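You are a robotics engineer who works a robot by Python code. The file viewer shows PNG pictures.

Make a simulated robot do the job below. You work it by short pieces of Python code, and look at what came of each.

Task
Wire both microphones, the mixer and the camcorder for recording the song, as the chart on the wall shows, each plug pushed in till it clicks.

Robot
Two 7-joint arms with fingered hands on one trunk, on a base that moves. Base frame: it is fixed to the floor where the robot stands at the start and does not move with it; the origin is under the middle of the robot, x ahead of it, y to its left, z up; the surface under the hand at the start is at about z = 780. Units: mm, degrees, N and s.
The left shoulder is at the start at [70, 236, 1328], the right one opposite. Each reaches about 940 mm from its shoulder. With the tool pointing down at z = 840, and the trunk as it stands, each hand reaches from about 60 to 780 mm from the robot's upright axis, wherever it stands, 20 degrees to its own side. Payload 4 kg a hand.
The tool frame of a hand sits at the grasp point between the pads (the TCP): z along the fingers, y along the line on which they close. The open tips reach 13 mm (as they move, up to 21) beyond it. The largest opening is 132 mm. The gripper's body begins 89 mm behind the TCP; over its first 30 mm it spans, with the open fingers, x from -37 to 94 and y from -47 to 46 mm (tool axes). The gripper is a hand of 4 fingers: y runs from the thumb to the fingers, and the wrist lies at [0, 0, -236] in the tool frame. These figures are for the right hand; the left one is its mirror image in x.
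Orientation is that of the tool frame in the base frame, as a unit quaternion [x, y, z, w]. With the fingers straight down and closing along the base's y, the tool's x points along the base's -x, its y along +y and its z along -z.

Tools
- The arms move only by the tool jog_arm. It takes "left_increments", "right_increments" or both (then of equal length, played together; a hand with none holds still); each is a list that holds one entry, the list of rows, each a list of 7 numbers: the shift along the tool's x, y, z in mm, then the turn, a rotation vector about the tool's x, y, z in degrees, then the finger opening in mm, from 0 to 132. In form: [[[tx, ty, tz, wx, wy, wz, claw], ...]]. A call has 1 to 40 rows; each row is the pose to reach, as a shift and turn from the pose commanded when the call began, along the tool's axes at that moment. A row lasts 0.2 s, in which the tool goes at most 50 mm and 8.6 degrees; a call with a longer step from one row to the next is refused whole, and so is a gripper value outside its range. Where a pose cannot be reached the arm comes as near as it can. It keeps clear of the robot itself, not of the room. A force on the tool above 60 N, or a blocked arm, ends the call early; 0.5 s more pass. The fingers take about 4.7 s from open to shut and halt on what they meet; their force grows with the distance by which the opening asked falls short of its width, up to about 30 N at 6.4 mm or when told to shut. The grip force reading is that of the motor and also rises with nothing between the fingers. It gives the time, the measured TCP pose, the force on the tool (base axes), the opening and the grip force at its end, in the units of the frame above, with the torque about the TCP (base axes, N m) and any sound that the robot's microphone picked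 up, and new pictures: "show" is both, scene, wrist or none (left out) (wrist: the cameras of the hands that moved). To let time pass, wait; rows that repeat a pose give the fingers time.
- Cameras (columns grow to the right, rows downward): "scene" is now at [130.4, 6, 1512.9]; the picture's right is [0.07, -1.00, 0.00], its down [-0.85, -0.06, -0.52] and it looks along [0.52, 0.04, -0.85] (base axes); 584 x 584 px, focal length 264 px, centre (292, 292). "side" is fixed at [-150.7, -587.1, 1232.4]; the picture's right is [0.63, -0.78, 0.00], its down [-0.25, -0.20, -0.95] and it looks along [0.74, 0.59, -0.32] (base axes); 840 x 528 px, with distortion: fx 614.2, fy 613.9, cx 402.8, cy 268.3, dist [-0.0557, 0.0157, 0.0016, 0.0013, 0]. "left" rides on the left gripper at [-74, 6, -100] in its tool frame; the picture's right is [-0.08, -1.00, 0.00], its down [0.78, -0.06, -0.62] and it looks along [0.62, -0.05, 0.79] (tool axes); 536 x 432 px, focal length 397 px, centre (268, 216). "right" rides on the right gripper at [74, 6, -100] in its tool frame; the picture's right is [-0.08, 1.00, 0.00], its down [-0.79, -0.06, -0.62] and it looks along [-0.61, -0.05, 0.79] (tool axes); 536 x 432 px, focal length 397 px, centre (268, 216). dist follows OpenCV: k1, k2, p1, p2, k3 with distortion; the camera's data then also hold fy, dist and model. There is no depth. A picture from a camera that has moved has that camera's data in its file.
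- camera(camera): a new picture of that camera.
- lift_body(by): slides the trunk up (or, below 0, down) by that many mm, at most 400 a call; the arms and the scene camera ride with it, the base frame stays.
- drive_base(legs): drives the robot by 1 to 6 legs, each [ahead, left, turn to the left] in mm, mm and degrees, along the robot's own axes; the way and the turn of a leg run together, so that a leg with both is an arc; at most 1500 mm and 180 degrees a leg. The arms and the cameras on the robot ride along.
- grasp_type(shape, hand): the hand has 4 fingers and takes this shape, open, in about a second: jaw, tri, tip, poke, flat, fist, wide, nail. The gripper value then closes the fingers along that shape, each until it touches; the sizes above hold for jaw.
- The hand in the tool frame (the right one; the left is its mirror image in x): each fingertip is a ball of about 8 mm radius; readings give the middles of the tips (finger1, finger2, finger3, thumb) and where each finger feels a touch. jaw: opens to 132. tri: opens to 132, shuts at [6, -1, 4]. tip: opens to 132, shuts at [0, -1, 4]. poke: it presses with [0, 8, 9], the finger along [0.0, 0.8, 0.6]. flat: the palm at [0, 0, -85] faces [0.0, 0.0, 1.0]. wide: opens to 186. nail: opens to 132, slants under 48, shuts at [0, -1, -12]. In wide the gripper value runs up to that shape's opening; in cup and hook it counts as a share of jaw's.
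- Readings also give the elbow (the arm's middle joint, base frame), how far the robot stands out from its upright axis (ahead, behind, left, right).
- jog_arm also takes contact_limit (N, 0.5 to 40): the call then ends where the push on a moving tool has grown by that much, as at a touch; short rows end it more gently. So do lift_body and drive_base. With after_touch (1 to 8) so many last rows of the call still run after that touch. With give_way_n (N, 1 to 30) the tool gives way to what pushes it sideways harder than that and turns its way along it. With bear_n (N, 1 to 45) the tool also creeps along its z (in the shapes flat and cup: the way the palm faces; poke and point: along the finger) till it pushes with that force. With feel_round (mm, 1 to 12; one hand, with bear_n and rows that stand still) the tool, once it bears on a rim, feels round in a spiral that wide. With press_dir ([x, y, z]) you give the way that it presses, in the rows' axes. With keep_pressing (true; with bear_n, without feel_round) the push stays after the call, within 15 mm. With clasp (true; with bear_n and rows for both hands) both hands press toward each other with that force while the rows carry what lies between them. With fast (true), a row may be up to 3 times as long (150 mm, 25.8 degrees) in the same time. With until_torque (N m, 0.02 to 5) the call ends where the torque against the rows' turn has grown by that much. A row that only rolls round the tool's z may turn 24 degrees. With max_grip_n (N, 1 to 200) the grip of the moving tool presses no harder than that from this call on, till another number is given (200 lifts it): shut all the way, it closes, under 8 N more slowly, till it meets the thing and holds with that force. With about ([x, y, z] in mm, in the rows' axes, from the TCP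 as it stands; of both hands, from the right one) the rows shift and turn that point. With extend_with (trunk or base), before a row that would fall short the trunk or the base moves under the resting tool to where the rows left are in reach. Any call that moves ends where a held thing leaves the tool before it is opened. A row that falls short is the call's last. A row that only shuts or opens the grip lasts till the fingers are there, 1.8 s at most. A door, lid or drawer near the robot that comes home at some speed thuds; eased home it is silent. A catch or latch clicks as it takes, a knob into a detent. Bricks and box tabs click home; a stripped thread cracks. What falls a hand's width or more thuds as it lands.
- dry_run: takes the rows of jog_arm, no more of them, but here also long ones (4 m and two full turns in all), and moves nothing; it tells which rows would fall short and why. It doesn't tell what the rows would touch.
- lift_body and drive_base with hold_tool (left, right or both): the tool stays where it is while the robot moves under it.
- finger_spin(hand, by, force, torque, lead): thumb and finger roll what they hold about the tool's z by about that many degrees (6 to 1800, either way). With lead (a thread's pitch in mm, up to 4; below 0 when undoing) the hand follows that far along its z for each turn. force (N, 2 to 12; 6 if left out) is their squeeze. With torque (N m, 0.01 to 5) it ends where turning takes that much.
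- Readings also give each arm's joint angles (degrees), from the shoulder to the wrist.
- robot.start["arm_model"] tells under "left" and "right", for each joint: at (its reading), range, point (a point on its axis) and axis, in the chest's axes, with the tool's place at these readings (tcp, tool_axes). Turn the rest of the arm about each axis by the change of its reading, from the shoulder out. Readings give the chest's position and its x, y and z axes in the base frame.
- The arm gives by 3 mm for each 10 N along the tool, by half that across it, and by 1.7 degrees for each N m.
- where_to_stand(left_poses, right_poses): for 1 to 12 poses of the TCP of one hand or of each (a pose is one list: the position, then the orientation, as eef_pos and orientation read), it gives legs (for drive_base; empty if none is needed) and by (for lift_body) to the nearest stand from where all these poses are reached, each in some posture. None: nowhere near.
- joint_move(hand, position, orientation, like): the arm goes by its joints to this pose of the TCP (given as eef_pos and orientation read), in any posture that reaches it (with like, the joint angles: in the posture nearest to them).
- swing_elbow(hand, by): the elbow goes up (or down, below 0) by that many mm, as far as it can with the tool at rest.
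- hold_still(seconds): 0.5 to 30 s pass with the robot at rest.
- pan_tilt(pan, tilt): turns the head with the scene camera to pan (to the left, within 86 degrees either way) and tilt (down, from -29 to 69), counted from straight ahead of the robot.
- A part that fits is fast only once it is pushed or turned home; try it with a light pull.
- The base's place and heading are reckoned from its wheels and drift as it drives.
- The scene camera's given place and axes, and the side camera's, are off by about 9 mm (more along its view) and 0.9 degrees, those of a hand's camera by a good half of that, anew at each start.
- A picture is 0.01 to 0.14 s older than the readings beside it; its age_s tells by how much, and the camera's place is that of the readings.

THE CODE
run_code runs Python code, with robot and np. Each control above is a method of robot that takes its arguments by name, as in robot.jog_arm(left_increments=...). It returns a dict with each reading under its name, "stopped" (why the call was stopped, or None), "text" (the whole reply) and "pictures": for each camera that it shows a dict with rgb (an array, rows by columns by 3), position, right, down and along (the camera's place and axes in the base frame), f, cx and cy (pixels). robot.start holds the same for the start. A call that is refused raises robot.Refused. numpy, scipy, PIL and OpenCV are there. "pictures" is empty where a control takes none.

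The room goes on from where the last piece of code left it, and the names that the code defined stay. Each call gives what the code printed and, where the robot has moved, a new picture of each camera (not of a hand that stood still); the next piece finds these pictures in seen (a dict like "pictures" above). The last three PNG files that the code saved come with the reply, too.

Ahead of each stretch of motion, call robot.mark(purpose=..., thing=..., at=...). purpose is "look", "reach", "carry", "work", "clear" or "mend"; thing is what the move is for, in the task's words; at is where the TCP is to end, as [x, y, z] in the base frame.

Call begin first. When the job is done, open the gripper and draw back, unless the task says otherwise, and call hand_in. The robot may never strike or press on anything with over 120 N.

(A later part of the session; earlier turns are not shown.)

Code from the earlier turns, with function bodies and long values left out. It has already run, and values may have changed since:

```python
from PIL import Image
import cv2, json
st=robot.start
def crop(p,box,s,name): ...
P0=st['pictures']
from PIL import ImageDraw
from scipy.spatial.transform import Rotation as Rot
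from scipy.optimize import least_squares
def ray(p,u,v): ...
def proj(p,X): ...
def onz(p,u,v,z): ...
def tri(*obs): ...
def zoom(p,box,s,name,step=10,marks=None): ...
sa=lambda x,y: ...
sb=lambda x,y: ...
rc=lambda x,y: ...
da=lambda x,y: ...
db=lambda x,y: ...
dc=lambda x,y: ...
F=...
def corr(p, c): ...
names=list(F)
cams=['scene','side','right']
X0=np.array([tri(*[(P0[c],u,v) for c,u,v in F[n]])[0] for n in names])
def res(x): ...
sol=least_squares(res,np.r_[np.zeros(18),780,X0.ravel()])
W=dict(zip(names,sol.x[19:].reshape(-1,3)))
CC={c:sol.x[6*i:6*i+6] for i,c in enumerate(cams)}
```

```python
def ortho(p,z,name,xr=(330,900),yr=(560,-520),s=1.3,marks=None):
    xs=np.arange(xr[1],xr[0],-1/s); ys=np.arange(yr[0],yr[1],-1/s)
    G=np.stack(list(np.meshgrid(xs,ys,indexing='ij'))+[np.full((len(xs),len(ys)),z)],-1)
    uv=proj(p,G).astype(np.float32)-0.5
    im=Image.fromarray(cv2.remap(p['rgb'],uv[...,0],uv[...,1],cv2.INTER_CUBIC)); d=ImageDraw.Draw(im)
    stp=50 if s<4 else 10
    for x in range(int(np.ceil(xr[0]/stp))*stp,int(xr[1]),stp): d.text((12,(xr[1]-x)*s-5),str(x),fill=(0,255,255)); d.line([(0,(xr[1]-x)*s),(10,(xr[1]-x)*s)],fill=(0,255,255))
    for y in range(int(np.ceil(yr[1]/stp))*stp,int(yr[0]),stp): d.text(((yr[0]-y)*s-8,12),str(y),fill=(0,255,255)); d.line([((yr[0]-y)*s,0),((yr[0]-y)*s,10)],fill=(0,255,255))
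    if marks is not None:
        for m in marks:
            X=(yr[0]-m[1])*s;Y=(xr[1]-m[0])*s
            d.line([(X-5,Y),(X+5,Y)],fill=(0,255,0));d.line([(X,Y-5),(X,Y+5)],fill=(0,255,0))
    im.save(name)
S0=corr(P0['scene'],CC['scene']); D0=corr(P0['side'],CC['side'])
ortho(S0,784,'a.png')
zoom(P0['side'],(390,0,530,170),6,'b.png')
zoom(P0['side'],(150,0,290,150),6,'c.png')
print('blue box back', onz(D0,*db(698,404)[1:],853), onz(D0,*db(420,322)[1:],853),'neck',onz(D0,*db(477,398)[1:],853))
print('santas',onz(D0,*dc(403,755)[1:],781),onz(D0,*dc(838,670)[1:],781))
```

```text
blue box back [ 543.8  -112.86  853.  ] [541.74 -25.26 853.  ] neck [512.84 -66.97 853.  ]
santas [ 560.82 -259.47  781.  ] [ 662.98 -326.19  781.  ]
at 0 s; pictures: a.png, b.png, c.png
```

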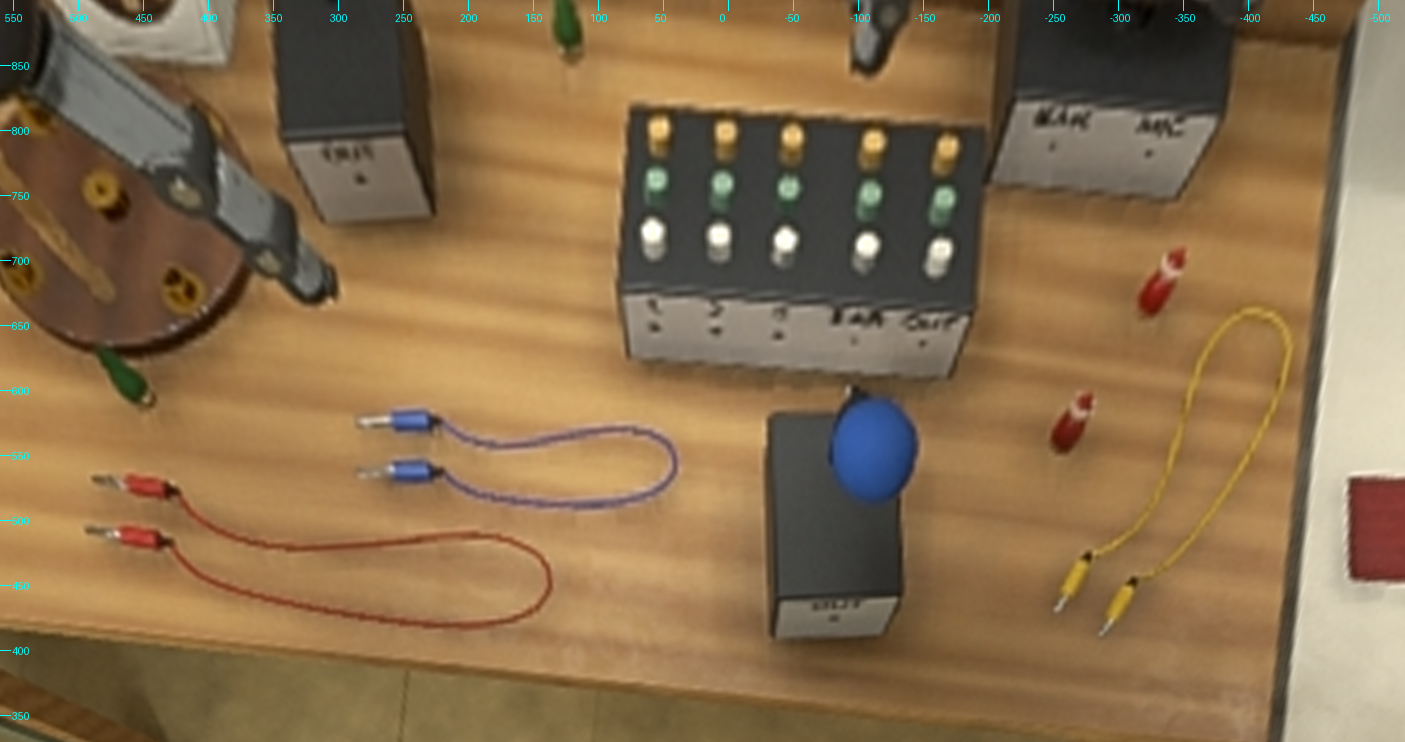

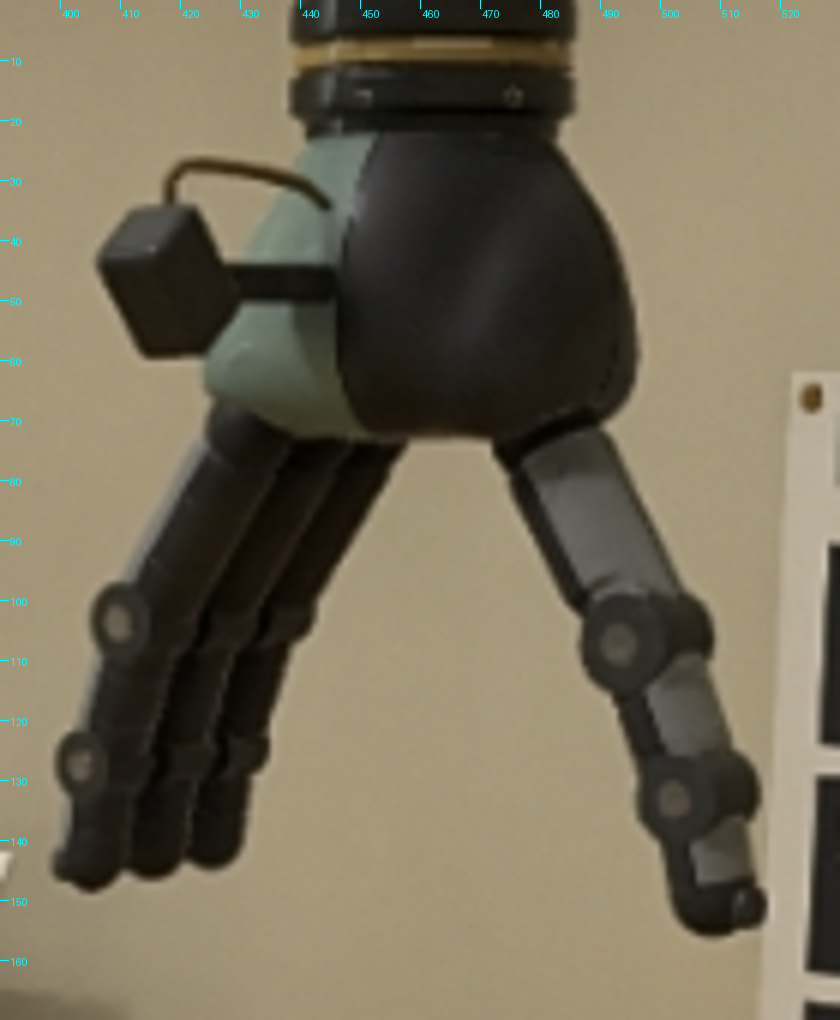

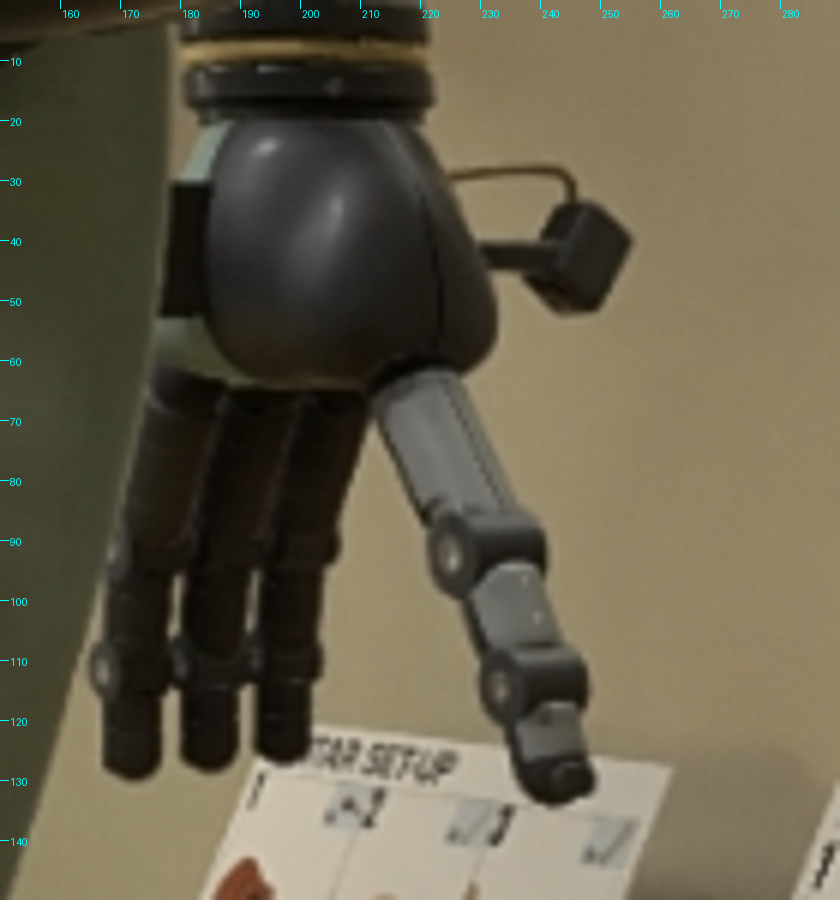

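```python
R0c=corr(P0['right'],CC['right'])
print(onz(R0c,*rc(634,37)[1:],853), onz(S0,*sb(314,704)[1:],853))
def Rg(yaw,tilt=0,hand='right',roll=0):
    # plug axis yaw; camera on the cable side; tilt: wrist leans back to the cable side; roll>0: wrist leans to the plug's left
    B=np.array([[-1,0,0],[0,1,0],[0,0,-1.]]) if hand=='right' else np.array([[1,0,0],[0,-1,0],[0,0,-1.]])
    return Rot.from_euler('z',yaw,degrees=True)*Rot.from_euler('x',-roll,degrees=True)*Rot.from_euler('y',-tilt,degrees=True)*Rot.from_matrix(B)
print(Rg(0,20).as_matrix())
L=dict(st)
def pose(h): return np.array(L[h+'_eef_pos'],float),Rot.from_quat(L[h+'_orientation'])
def rel(h,p,R,w):
    p0,R0=pose(h)
    return [float(a) for a in list(R0.inv().apply(np.asarray(p,float)-p0))+list((R0.inv()*R).as_rotvec(degrees=True))+[w]]
def PP(p,R): return [float(a) for a in list(p)+list(R.as_quat())]
def sets(h):
    return {'blue':[PP([575,243,793],Rg(93,0,h)),PP([604,55,826],Rg(-3.6,0,h)),PP([535,243,793],Rg(92,20,h)),PP([355,-78,826],Rg(2.3,20,h)),PP([392,-77,826],Rg(2.3,20,h))],
    'red':[PP([524,445,793],Rg(82,20,h)),PP([714,269,826],Rg(3.2,20,h)),PP([485,449,793],Rg(82,0,h)),PP([598,-35,826],Rg(-3.6,0,h))],
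    'yellow':[PP([454,-267,793],Rg(150,0,h)),PP([594,-140,826],Rg(-3.6,0,h)),PP([434,-301,793],Rg(149,15,h)),PP([733,-305,826],Rg(-5.3,15,h))]}
for h in('right','left'):
    S=sets(h)
    for k,v in list(S.items())+[('b+r',S['blue']+S['red']),('b+y',S['blue']+S['yellow'])]:
        r=robot.where_to_stand(**{h+'_poses':v}); print(h,k,r['text'])
```

```text
[ 542.33 -114.94  853.  ] [538.79 -28.04 853.  ]
[[-0.94  0.    0.34]
 [ 0.    1.    0.  ]
 [-0.34  0.   -0.94]]
right blue legs: [[150.0, 150.0, 0.0]]
by: 0.0
right red legs: [[150.0, 300.0, 0.0]]
by: 0.0
right yellow legs: [[75.0, 0.0, 0.0]]
by: -100.0
right b+r legs: [[150.0, 300.0, 0.0]]
by: 0.0
right b+y legs: [[150.0, 150.0, 0.0]]
by: 0.0
left blue legs: [[75.0, 0.0, 0.0]]
by: 0.0
left red legs: [[75.0, -75.0, 0.0]]
by: 0.0
left yellow legs: [[150.0, -75.0, 0.0], [0.0, 0.0, -30.0]]
by: -100.0
left b+r legs: [[75.0, -75.0, 0.0]]
by: 0.0
left b+y legs: [[75.0, -225.0, 0.0], [0.0, 0.0, -30.0]]
by: 0.0
at 0 s; pictures: scene, side
```

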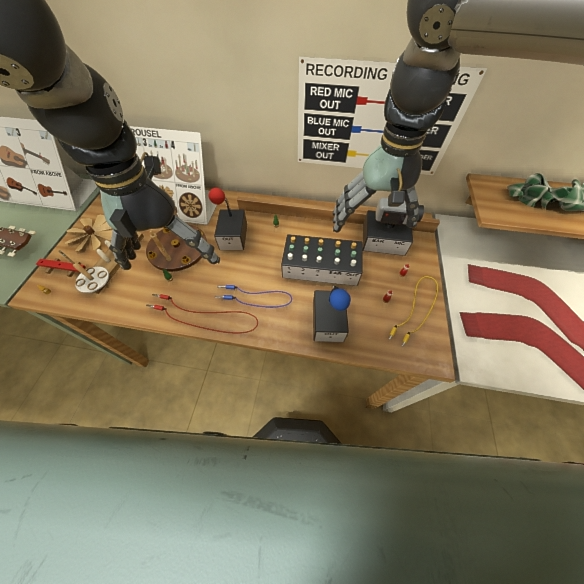

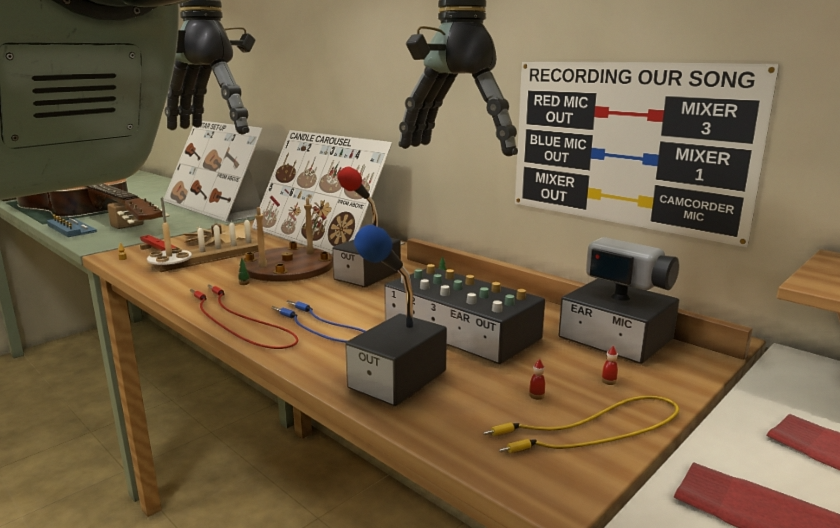

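```python
AM=st['arm_model']
def fk(h,q,allp=False):
    m=AM[h]; R=np.eye(3); t=np.zeros(3); pts=[]
    for i in range(7):
        p=np.array(m['point'][i]); a=np.array(m['axis'][i]); a=a/np.linalg.norm(a)
        pts.append(R@p+t)
        Ri=cv2.Rodrigues(a*np.radians(q[i]-m['at'][i]))[0]
        t=t+R@(p-Ri@p); R=R@Ri
    P=R@np.array(m['tcp'])+t; T=R@np.array(m['tool_axes']).T
    return (P,T,pts) if allp else (P,T)
def ik(h,p,R,chest,q0=None,wc=0.02):
    m=AM[h]; lo,hi=np.array(m['range']).T; q0=np.array(m['at']) if q0 is None else q0
    pt=np.asarray(p)-chest; Rm=R.as_matrix()
    def f(q):
        P,T=fk(h,q); mg=np.minimum(q-lo,hi-q)
        return np.r_[P-pt,300*cv2.Rodrigues(T@Rm.T)[0].ravel(),wc*np.maximum(0,30-mg),0.002*(q-q0)]
    s=least_squares(f,np.clip(q0,lo+.1,hi-.1),bounds=(lo,hi),max_nfev=60)
    return s.x,np.linalg.norm(s.fun[:6]),np.min(np.minimum(s.x-lo,hi-s.x))
import time;t0=time.time()
for ch in [(135,0,1228),(135,80,1228),(135,150,1228),(135,80,1128),(135,150,1128),(135,150,1328),(135,300,1228)]:
    print(ch)
    for h,ks in(('right',('blue','yellow','red')),('left',('red','blue'))):
        S=sets(h)
        for k in ks:
            o=[]
            for P in S[k]:
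                q0=np.array(AM[h]['at']); 
                best=None
                for d in ([0,-120] if h=='right' else [180,270,-60]):
                    qq=q0.copy(); qq[6]+=d
                    q,e,mg=ik(h,P[:3],Rot.from_quat(P[3:]),np.array(ch),qq)
                    if best is None or e<best[1]-0.5: best=(q,e,mg)
                    if e<1: break
                o.append((round(best[1]),round(best[2]),round(best[0][6])))
            print('  ',h,k,o)
print(time.time()-t0)
```

```text
(135, 0, 1228)
   right blue [(31, 0, -19), (0, 20, 94), (0, 13, -11), (22, 0, 168), (10, 0, 156)]
   right yellow [(0, 10, -79), (0, 10, 79), (0, 18, -95), (0, 23, 50)]
   right red [(92, 0, -26), (39, 0, -9), (165, 0, -12), (0, 17, 90)]
   left red [(0, 3, 142), (0, 0, 68), (0, 22, 117), (161, 0, 82)]
   left blue [(7, 0, 165), (103, 0, 79), (63, 0, 172), (131, 0, -7), (212, 0, 96)]
(135, 80, 1228)
   right blue [(0, 6, -11), (0, 23, 92), (0, 22, -8), (62, 0, 164), (46, 0, 140)]
   right yellow [(0, 13, -99), (0, 19, 72), (0, 14, -111), (0, 23, 37)]
   right red [(34, 0, -16), (0, 1, 62), (110, 0, -2), (0, 14, 82)]
   left red [(1, 0, 159), (39, 0, 73), (0, 10, 133), (217, 0, 85)]
   left blue [(49, 0, 170), (155, 0, 82), (109, 0, 172), (190, 0, -14), (265, 0, 96)]
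(135, 150, 1228)
   right blue [(0, 10, -6), (0, 19, 85), (0, 23, -10), (79, 0, 36), (61, 0, 79)]
   right yellow [(0, 15, -115), (0, 12, 59), (0, 9, -125), (0, 27, 29)]
   right red [(0, 4, -1), (0, 12, 71), (62, 0, 3), (0, 11, 74)]
   left red [(33, 0, 164), (79, 0, 75), (0, 1, 147), (268, 0, 86)]
   left blue [(90, 0, 172), (204, 0, 84), (152, 0, 172), (242, 0, -24), (315, 0, 97)]
(135, 80, 1128)
   right blue [(0, 6, 0), (0, 11, 92), (0, 15, 2), (120, 0, 144), (99, 0, 128)]
   right yellow [(0, 3, -91), (0, 14, 76), (0, 0, -106), (0, 15, 42)]
   right red [(35, 0, 5), (0, 1, 73), (111, 0, 14), (0, 5, 85)]
   left red [(0, 8, 158), (0, 1, 76), (0, 11, 136), (185, 0, 89)]
   left blue [(13, 0, 172), (122, 0, 86), (70, 0, -172), (251, 0, 109), (237, 0, 108)]
(135, 150, 1128)
   right blue [(0, 3, -1), (0, 5, 86), (0, 14, 1), (146, 0, 89), (119, 0, 87)]
   right yellow [(9, 0, -107), (0, 2, 63), (22, 0, -120), (0, 14, 30)]
   right red [(0, 4, 10), (0, 12, 81), (62, 0, 16), (0, 5, 78)]
   left red [(0, 0, 171), (39, 0, 79), (0, 6, 152), (236, 0, 91)]
   left blue [(55, 0, 172), (171, 0, 88), (113, 0, -172), (297, 0, 108), (286, 0, 107)]
(135, 150, 1328)
   right blue [(0, 14, -12), (0, 18, 75), (0, 34, -22), (0, 3, -39), (0, 4, 21)]
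   right yellow [(0, 26, -120), (0, 19, 51), (0, 25, -127), (0, 37, 24)]
   right red [(0, 3, -24), (0, 13, 57), (48, 0, -98), (0, 23, 68)]
   left red [(98, 0, 154), (139, 0, 70), (51, 0, 146), (314, 0, 81)]
   left blue [(152, 0, 168), (252, 0, 79), (200, 0, 172), (365, 0, 88), (356, 0, 88)]
(135, 300, 1228)
   right blue [(0, 20, -6), (0, 11, 65), (0, 27, -20), (28, 0, -3), (16, 0, 8)]
   right yellow [(0, 17, -143), (0, 10, 33), (0, 5, -153), (0, 27, 5)]
   right red [(0, 20, 4), (0, 22, 75), (0, 8, 20), (0, 17, 53)]
   left red [(115, 0, 170), (175, 0, 78), (48, 0, 167), (384, 0, 89)]
   left blue [(190, 0, 172), (315, 0, 87), (245, 0, -172), (358, 0, -32), (428, 0, 97)]
7.8765177726745605
at 0 s; pictures: none, as the robot has not moved
```

```python
S=sets('right');t0=time.time()
out=[]
for cx in (5,55,105,145):
  for cy in (250,320,390):
    for cz in (1228,1278,1328):
      o=[]
      for P in S['blue']+S['red']:
        R=Rot.from_quat(P[3:]); yaw=np.degrees(np.arctan2(*(-R.as_matrix()[:2,0])[::-1]))
        qq=np.array(AM['right']['at']); qq[6]-=yaw
        q,e,mg=ik('right',P[:3],R,np.array([cx,cy,cz]),qq); o.append(round(mg-e))
      out.append((min(o),(cx,cy,cz),o))
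for o in sorted(out,reverse=True)[:14]: print(o)
print(sorted([(min(o[2][:5]),o[1]) for o in out],reverse=True)[:5])
print(sorted([(min(o[2][5:]),o[1]) for o in out],reverse=True)[:5])
```

```text
(18, (105, 390, 1328), [23, 20, 33, 19, 21, 28, 33, 18, 24])
(17, (145, 390, 1328), [21, 22, 34, 17, 18, 24, 32, 18, 26])
(16, (55, 390, 1328), [16, 21, 32, 22, 25, 31, 25, 18, 23])
(16, (5, 390, 1328), [19, 19, 30, 27, 25, 33, 34, 16, 21])
(15, (55, 390, 1278), [15, 15, 33, 16, 19, 33, 30, 19, 19])
(14, (5, 390, 1278), [14, 14, 33, 21, 25, 36, 30, 18, 16])
(12, (105, 390, 1278), [18, 17, 34, 12, 15, 29, 29, 19, 18])
(11, (55, 390, 1228), [14, 11, 34, 11, 14, 32, 28, 20, 14])
(11, (5, 390, 1228), [14, 11, 33, 16, 20, 32, 26, 20, 14])
(10, (145, 390, 1278), [18, 20, 28, 10, 12, 28, 27, 18, 21])
(8, (55, 320, 1278), [20, 13, 32, 8, 12, 29, 30, 8, 16])
(8, (5, 320, 1228), [17, 12, 34, 8, 13, 28, 26, 9, 11])
(7, (145, 320, 1328), [25, 18, 32, 10, 11, 26, 29, 7, 23])
(7, (105, 390, 1228), [15, 13, 30, 7, 10, 35, 25, 19, 13])
[(19, (105, 390, 1328)), (19, (5, 390, 1328)), (18, (5, 320, 1328)), (17, (145, 390, 1328)), (16, (55, 390, 1328))]
[(19, (55, 390, 1278)), (18, (145, 390, 1328)), (18, (145, 390, 1278)), (18, (105, 390, 1328)), (18, (105, 390, 1278))]
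at 0 s; pictures: none, as the robot has not moved
```

```python
ortho(P0['left'],0,'a.png',xr=(-900,400),yr=(1100,-500),s=0.6,marks=[(60,390),(60,690),(-240,390),(360,390)])
print(onz(S0,143,364,0),onz(S0,375,404,0))
print(onz(P0['left'],152,350,0),onz(P0['left'],232,357,0),onz(P0['left'],238,394,0))
```

```text
[504.1  899.81   0.  ] [ 378.74 -411.34    0.  ]
[-1446.47   733.53     0.  ] [-1479.18   300.65     0.  ] [-1876.02   255.2      0.  ]
at 0 s; pictures: a.png
```

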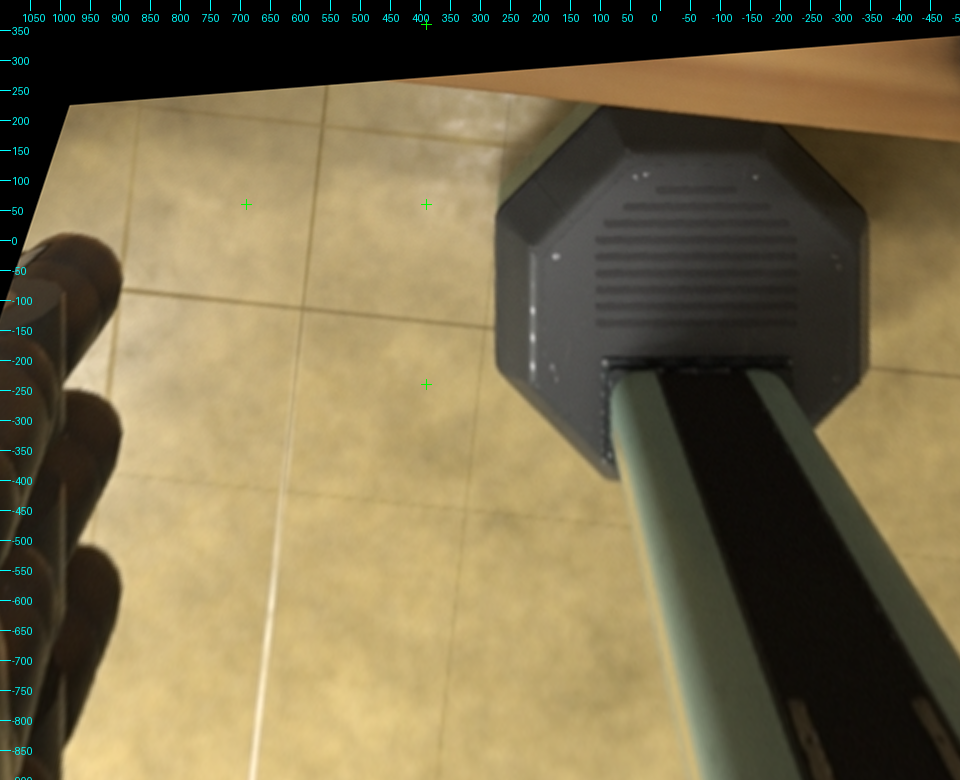

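```python
robot.mark(purpose='reach',thing='blue cable, first plug',at=[575,243,793])
r=robot.drive_base(legs=[[50,390,0]]); L.update(r); print(r['stopped'])
r=robot.grasp_type(shape='tip',hand='right'); L.update(r); print(r['text'])
```

```text
None
clock: 3.9
left_eef_pos: [464.4, 640.3, 1144.1]
left_orientation: [-0.006, 1.0, -0.001, -0.001]
left_wrist_force: [0.4, 0.0, -1.2]
left_torque: [-0.03, -0.02, -0.02]
left_gripper_width: 131.9
left_grasp_force: 0.0
left_shape: jaw
left_fingertips: [[-22.9, 73.9, 4.8], [0.3, 72.8, 5.2], [23.0, 73.9, 5.6], [0.4, -76.1, 4.0]]
left_joint angles: [-29.0, 138.6, 38.7, 129.7, -60.2, 29.6, -103.9]
left_elbow: [270.6, 840.9, 1554.6]
right_eef_pos: [595.6, 267.8, 1128.2]
right_orientation: [-0.004, 1.0, 0.0, 0.0]
right_wrist_force: [-0.2, 0.2, -0.4]
right_torque: [0.01, -0.02, 0.04]
right_gripper_width: 132.1
right_grasp_force: 0.1
right_shape: tip
right_fingertips: [[23.4, 98.9, -8.3], [0.5, 74.1, 5.2], [-22.3, 99.3, -9.5], [-0.3, -75.2, 3.9]]
right_joint angles: [114.6, 25.3, -105.4, 94.7, -83.8, 21.6, 67.6]
right_elbow: [423.0, 38.5, 1457.3]
trunk travel left (down, up): [-807.0, 133.0]
robot x, y, heading: [49.0, 385.1, 0.5]
stands out: [596.0, 288.0, 533.0, 430.0]
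chest position: [53.1, 389.6, 1327.4]
chest axes: [[0.9999, 0.0097, -0.0034], [-0.0097, 1.0, -0.0004], [0.0034, 0.0005, 1.0]]
head pan, tilt: [3.9, 58.2]
at 4 s; pictures: scene, right, left, side
```

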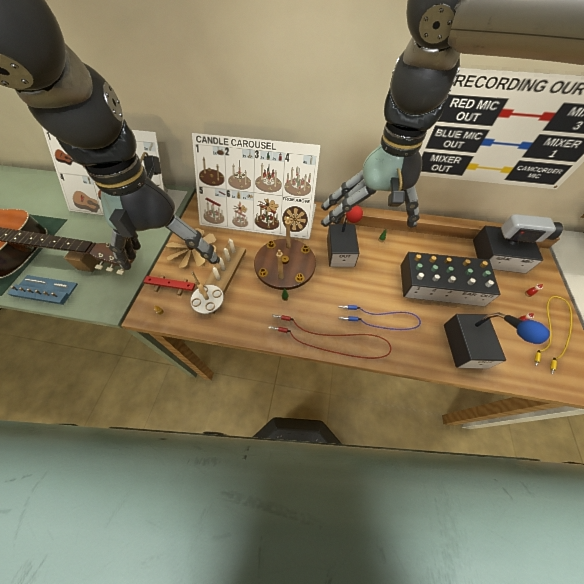

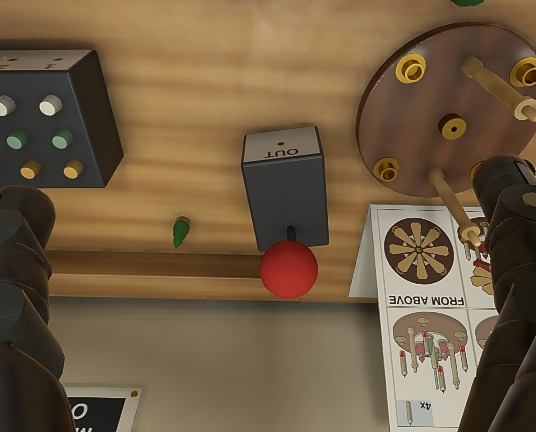

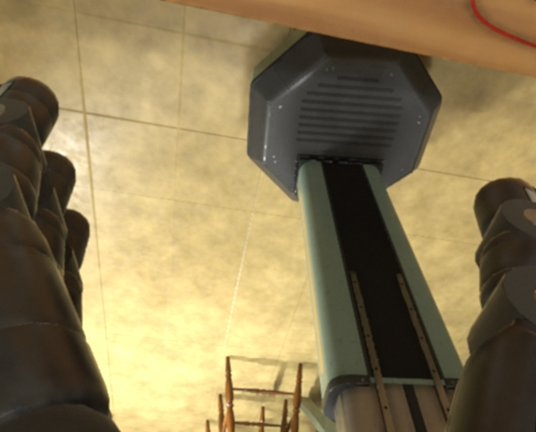

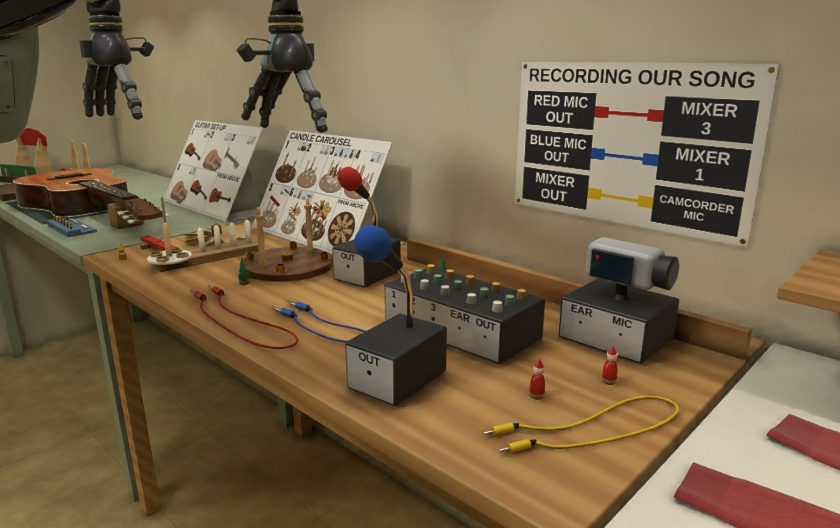

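```python
from scipy.interpolate import PchipInterpolator
P1=dict(seen)
H='right'
PIN=np.array([0,-1,5.])   # pinch point in the tool frame
def tcp_for(pp,R): return np.asarray(pp,float)-R.apply(PIN)
def mkrows(wps,w,v=30,wv=6.5,nmin=3,hold=0,ease=True):
    # wps: list of (tcp position, R); smooth path from the measured pose
    p0,R0=pose(H); Ps=[p0]+[np.asarray(a[0],float) for a in wps]; Rs=[R0]+[a[1] for a in wps]
    seg=[max(np.linalg.norm(Ps[i+1]-Ps[i])/v,np.degrees((Rs[i].inv()*Rs[i+1]).magnitude())/wv,1e-3) for i in range(len(wps))]
    T=np.r_[0,np.cumsum(seg)]; f=PchipInterpolator(T,np.array(Ps))
    n=max(nmin,int(np.ceil(T[-1]*(1.25 if ease else 1))))
    u=np.arange(1,n+1)/n
    if ease:
        a=0.2; vm=1/(1-a)
        u=np.where(u<a,vm*u*u/(2*a),np.where(u>1-a,1-vm*(1-u)**2/(2*a),vm*(u-a/2)))
    rows=[]
    for k,t in enumerate(u*T[-1]):
        i=min(max(np.searchsorted(T,t)-1,0),len(seg)-1); s=(t-T[i])/seg[i]
        R=Rs[i]*Rot.from_rotvec((Rs[i].inv()*Rs[i+1]).as_rotvec()*s)
        rows.append(rel(H,f(t),R,w(u[k]) if callable(w) else w))
    return rows+[rows[-1]]*hold
def rep(r,full=False):
    L.update(r)
    skip=('left_','trunk','robot x','stands','chest','head','right_elbow','right_shape')
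    print('\n'.join(l for l in r['text'].split('\n') if full or not l.startswith(skip)))
def go(wps,w,dry=False,v=30,wv=6.5,nmin=3,hold=0,ease=True,**kw):
    rows=mkrows(wps,w,v,wv,nmin,hold,ease)
    if dry:
        print(len(rows),robot.dry_run(right_increments=[rows])['text']); return
    r=robot.jog_arm(right_increments=[rows],**kw); rep(r)
    p,R=pose(H); print('err',p-wps[-1][0],(R*wps[-1][1].inv()).as_rotvec(degrees=True))
    return r
Rb=Rg(92.2,15); pg=np.array([535.4,233,789.])
wp=[(tcp_for(pg+[0,0,55],Rb),Rb)]
go(wp,24,dry=True,nmin=19)
robot.mark(purpose='reach',thing='blue cable, first plug',at=list(map(float,tcp_for(pg,Rb))))
r=go(wp,24,nmin=19)
```

```text
19 every row is in reach
right fingertips at the last pose, as now bent (base frame): [[435.0, 204.0, 853.0], [459.0, 231.0, 845.0], [433.0, 248.0, 865.0], [609.0, 236.0, 846.0]]
clock: 8.8
right_eef_pos: [532.5, 232.0, 851.4]
right_orientation: [0.715, -0.687, -0.095, -0.087]
right_wrist_force: [0.3, 0.7, -0.2]
right_torque: [-0.03, 0.04, 0.01]
right_gripper_width: 24.2
right_grasp_force: 0.1
right_fingertips: [[23.4, 101.5, -12.5], [0.7, 18.5, 5.2], [-22.6, 102.0, -11.4], [-0.7, -21.9, 3.8]]
right_joint angles: [92.4, 39.2, -126.7, 103.0, -42.4, 2.0, -30.7]
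right joints allow a turn about the tool's z of: [210.0, -150.0]
err [-1.95  0.33  2.57] [-0.21  0.34  0.13]
at 9 s; pictures: scene, right, side
```

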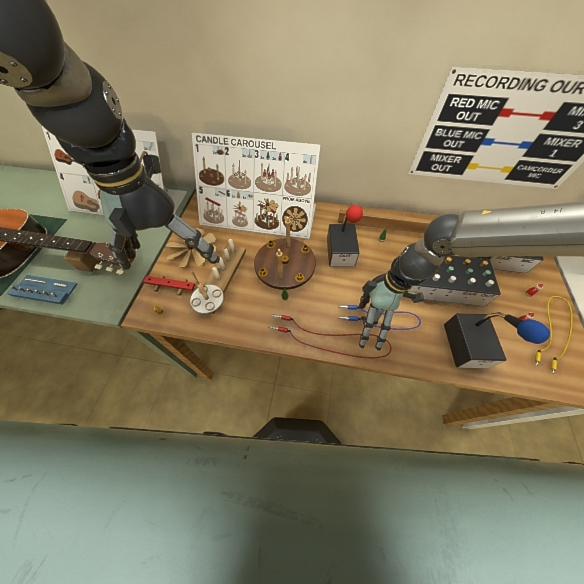

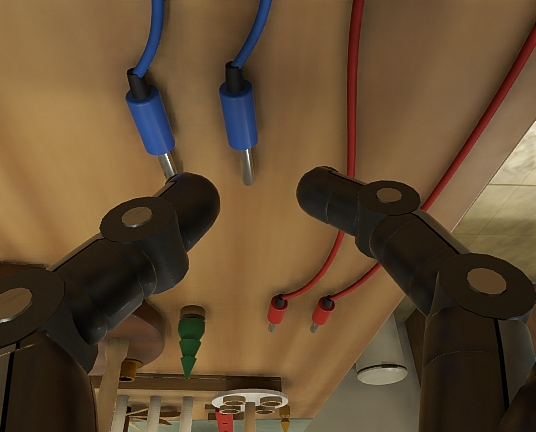

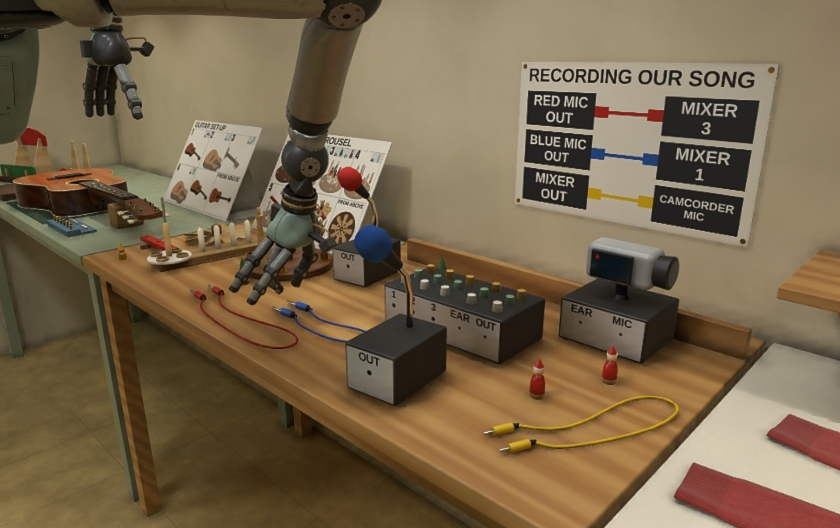

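```python
P2=dict(seen)
r=robot.camera(camera='right'); print(r['text']); print(r.keys()); print(seen['right']['position'], r['pictures']['right']['position'])
zoom(P2['right'],(100,40,400,260),4.5,'a.png')
zoom(P1['right'],(0,30,350,300),4,'b.png')
zoom(P2['right'],(160,280,360,400),6,'c.png')
```

```text
taken
dict_keys(['stopped', 'text', 'taken', 'pictures'])
[532.  133.6 930. ] [532.  133.6 930. ]
at 9 s; pictures: a.png, b.png, c.png
```

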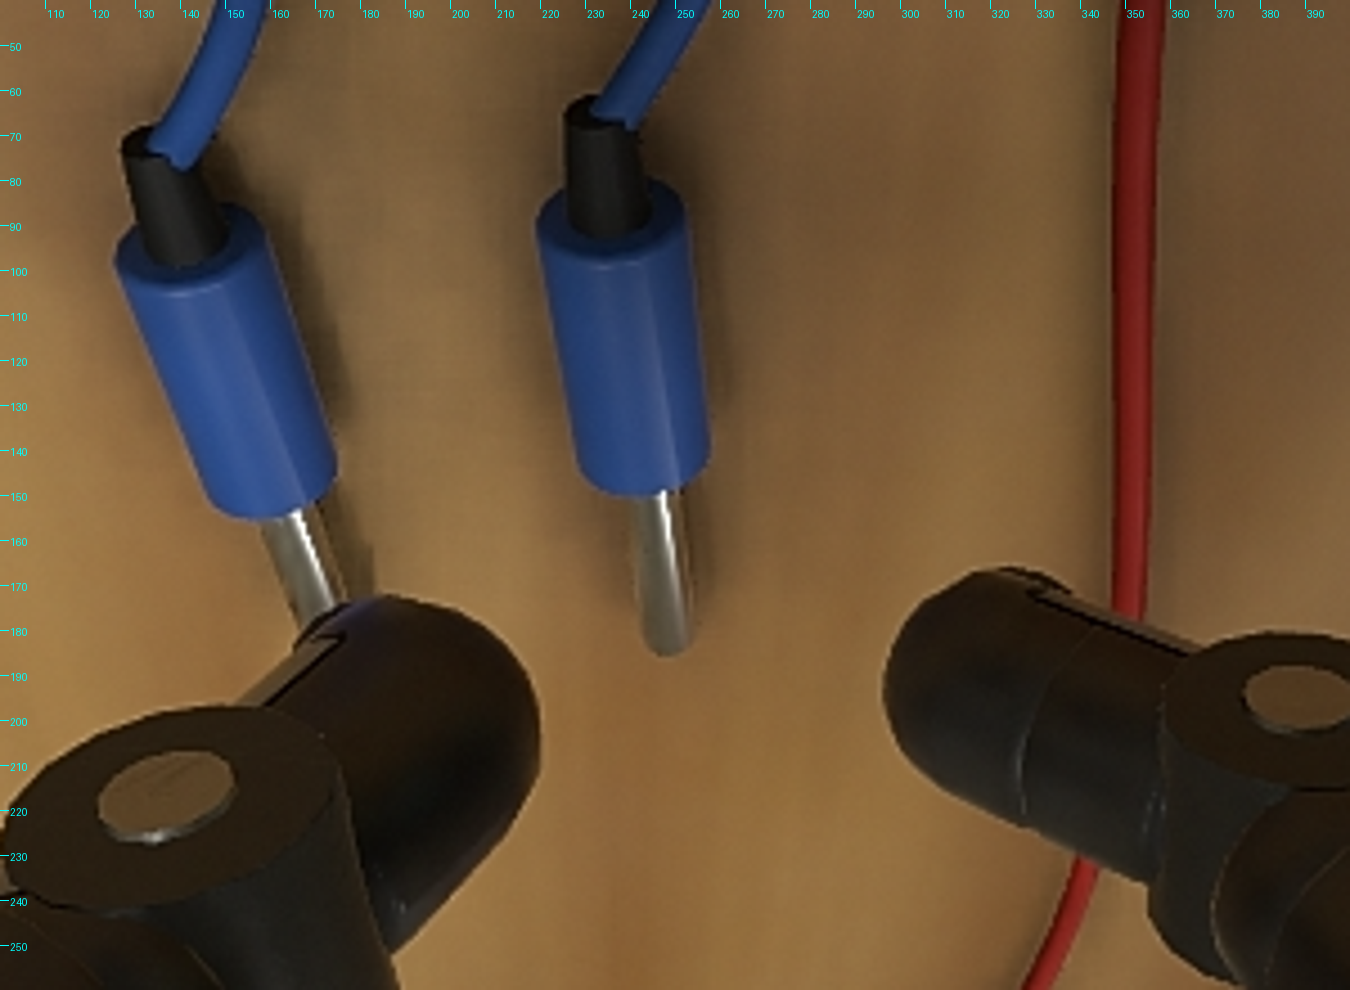

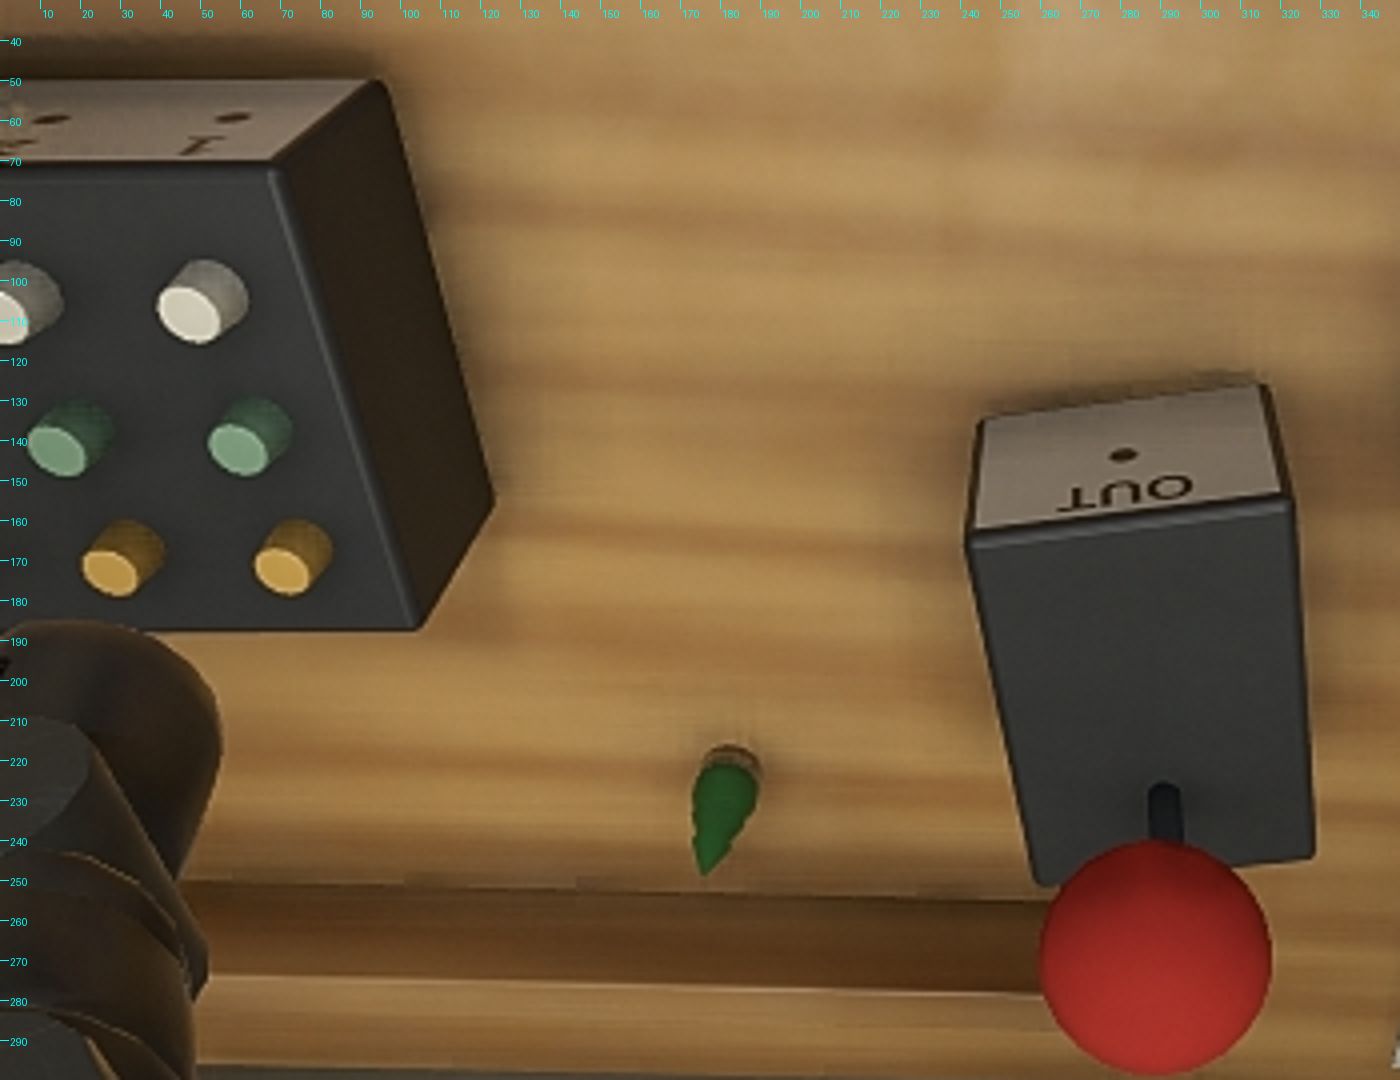

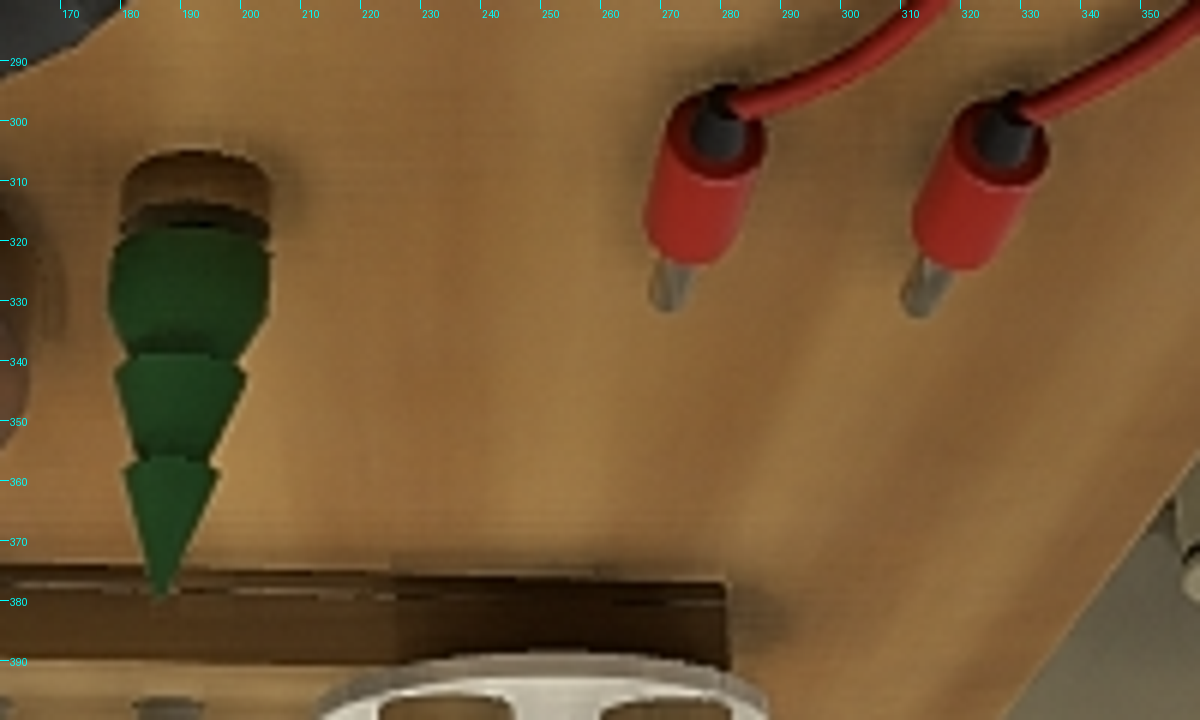

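```python
zoom(P1['scene'],(255,195,425,365),7,'a.png')
zoom(P1['scene'],(395,220,575,385),7,'b.png')
zoom(P2['side'],(210,190,360,330),8,'c.png')
```

```text
at 9 s; pictures: a.png, b.png, c.png
```

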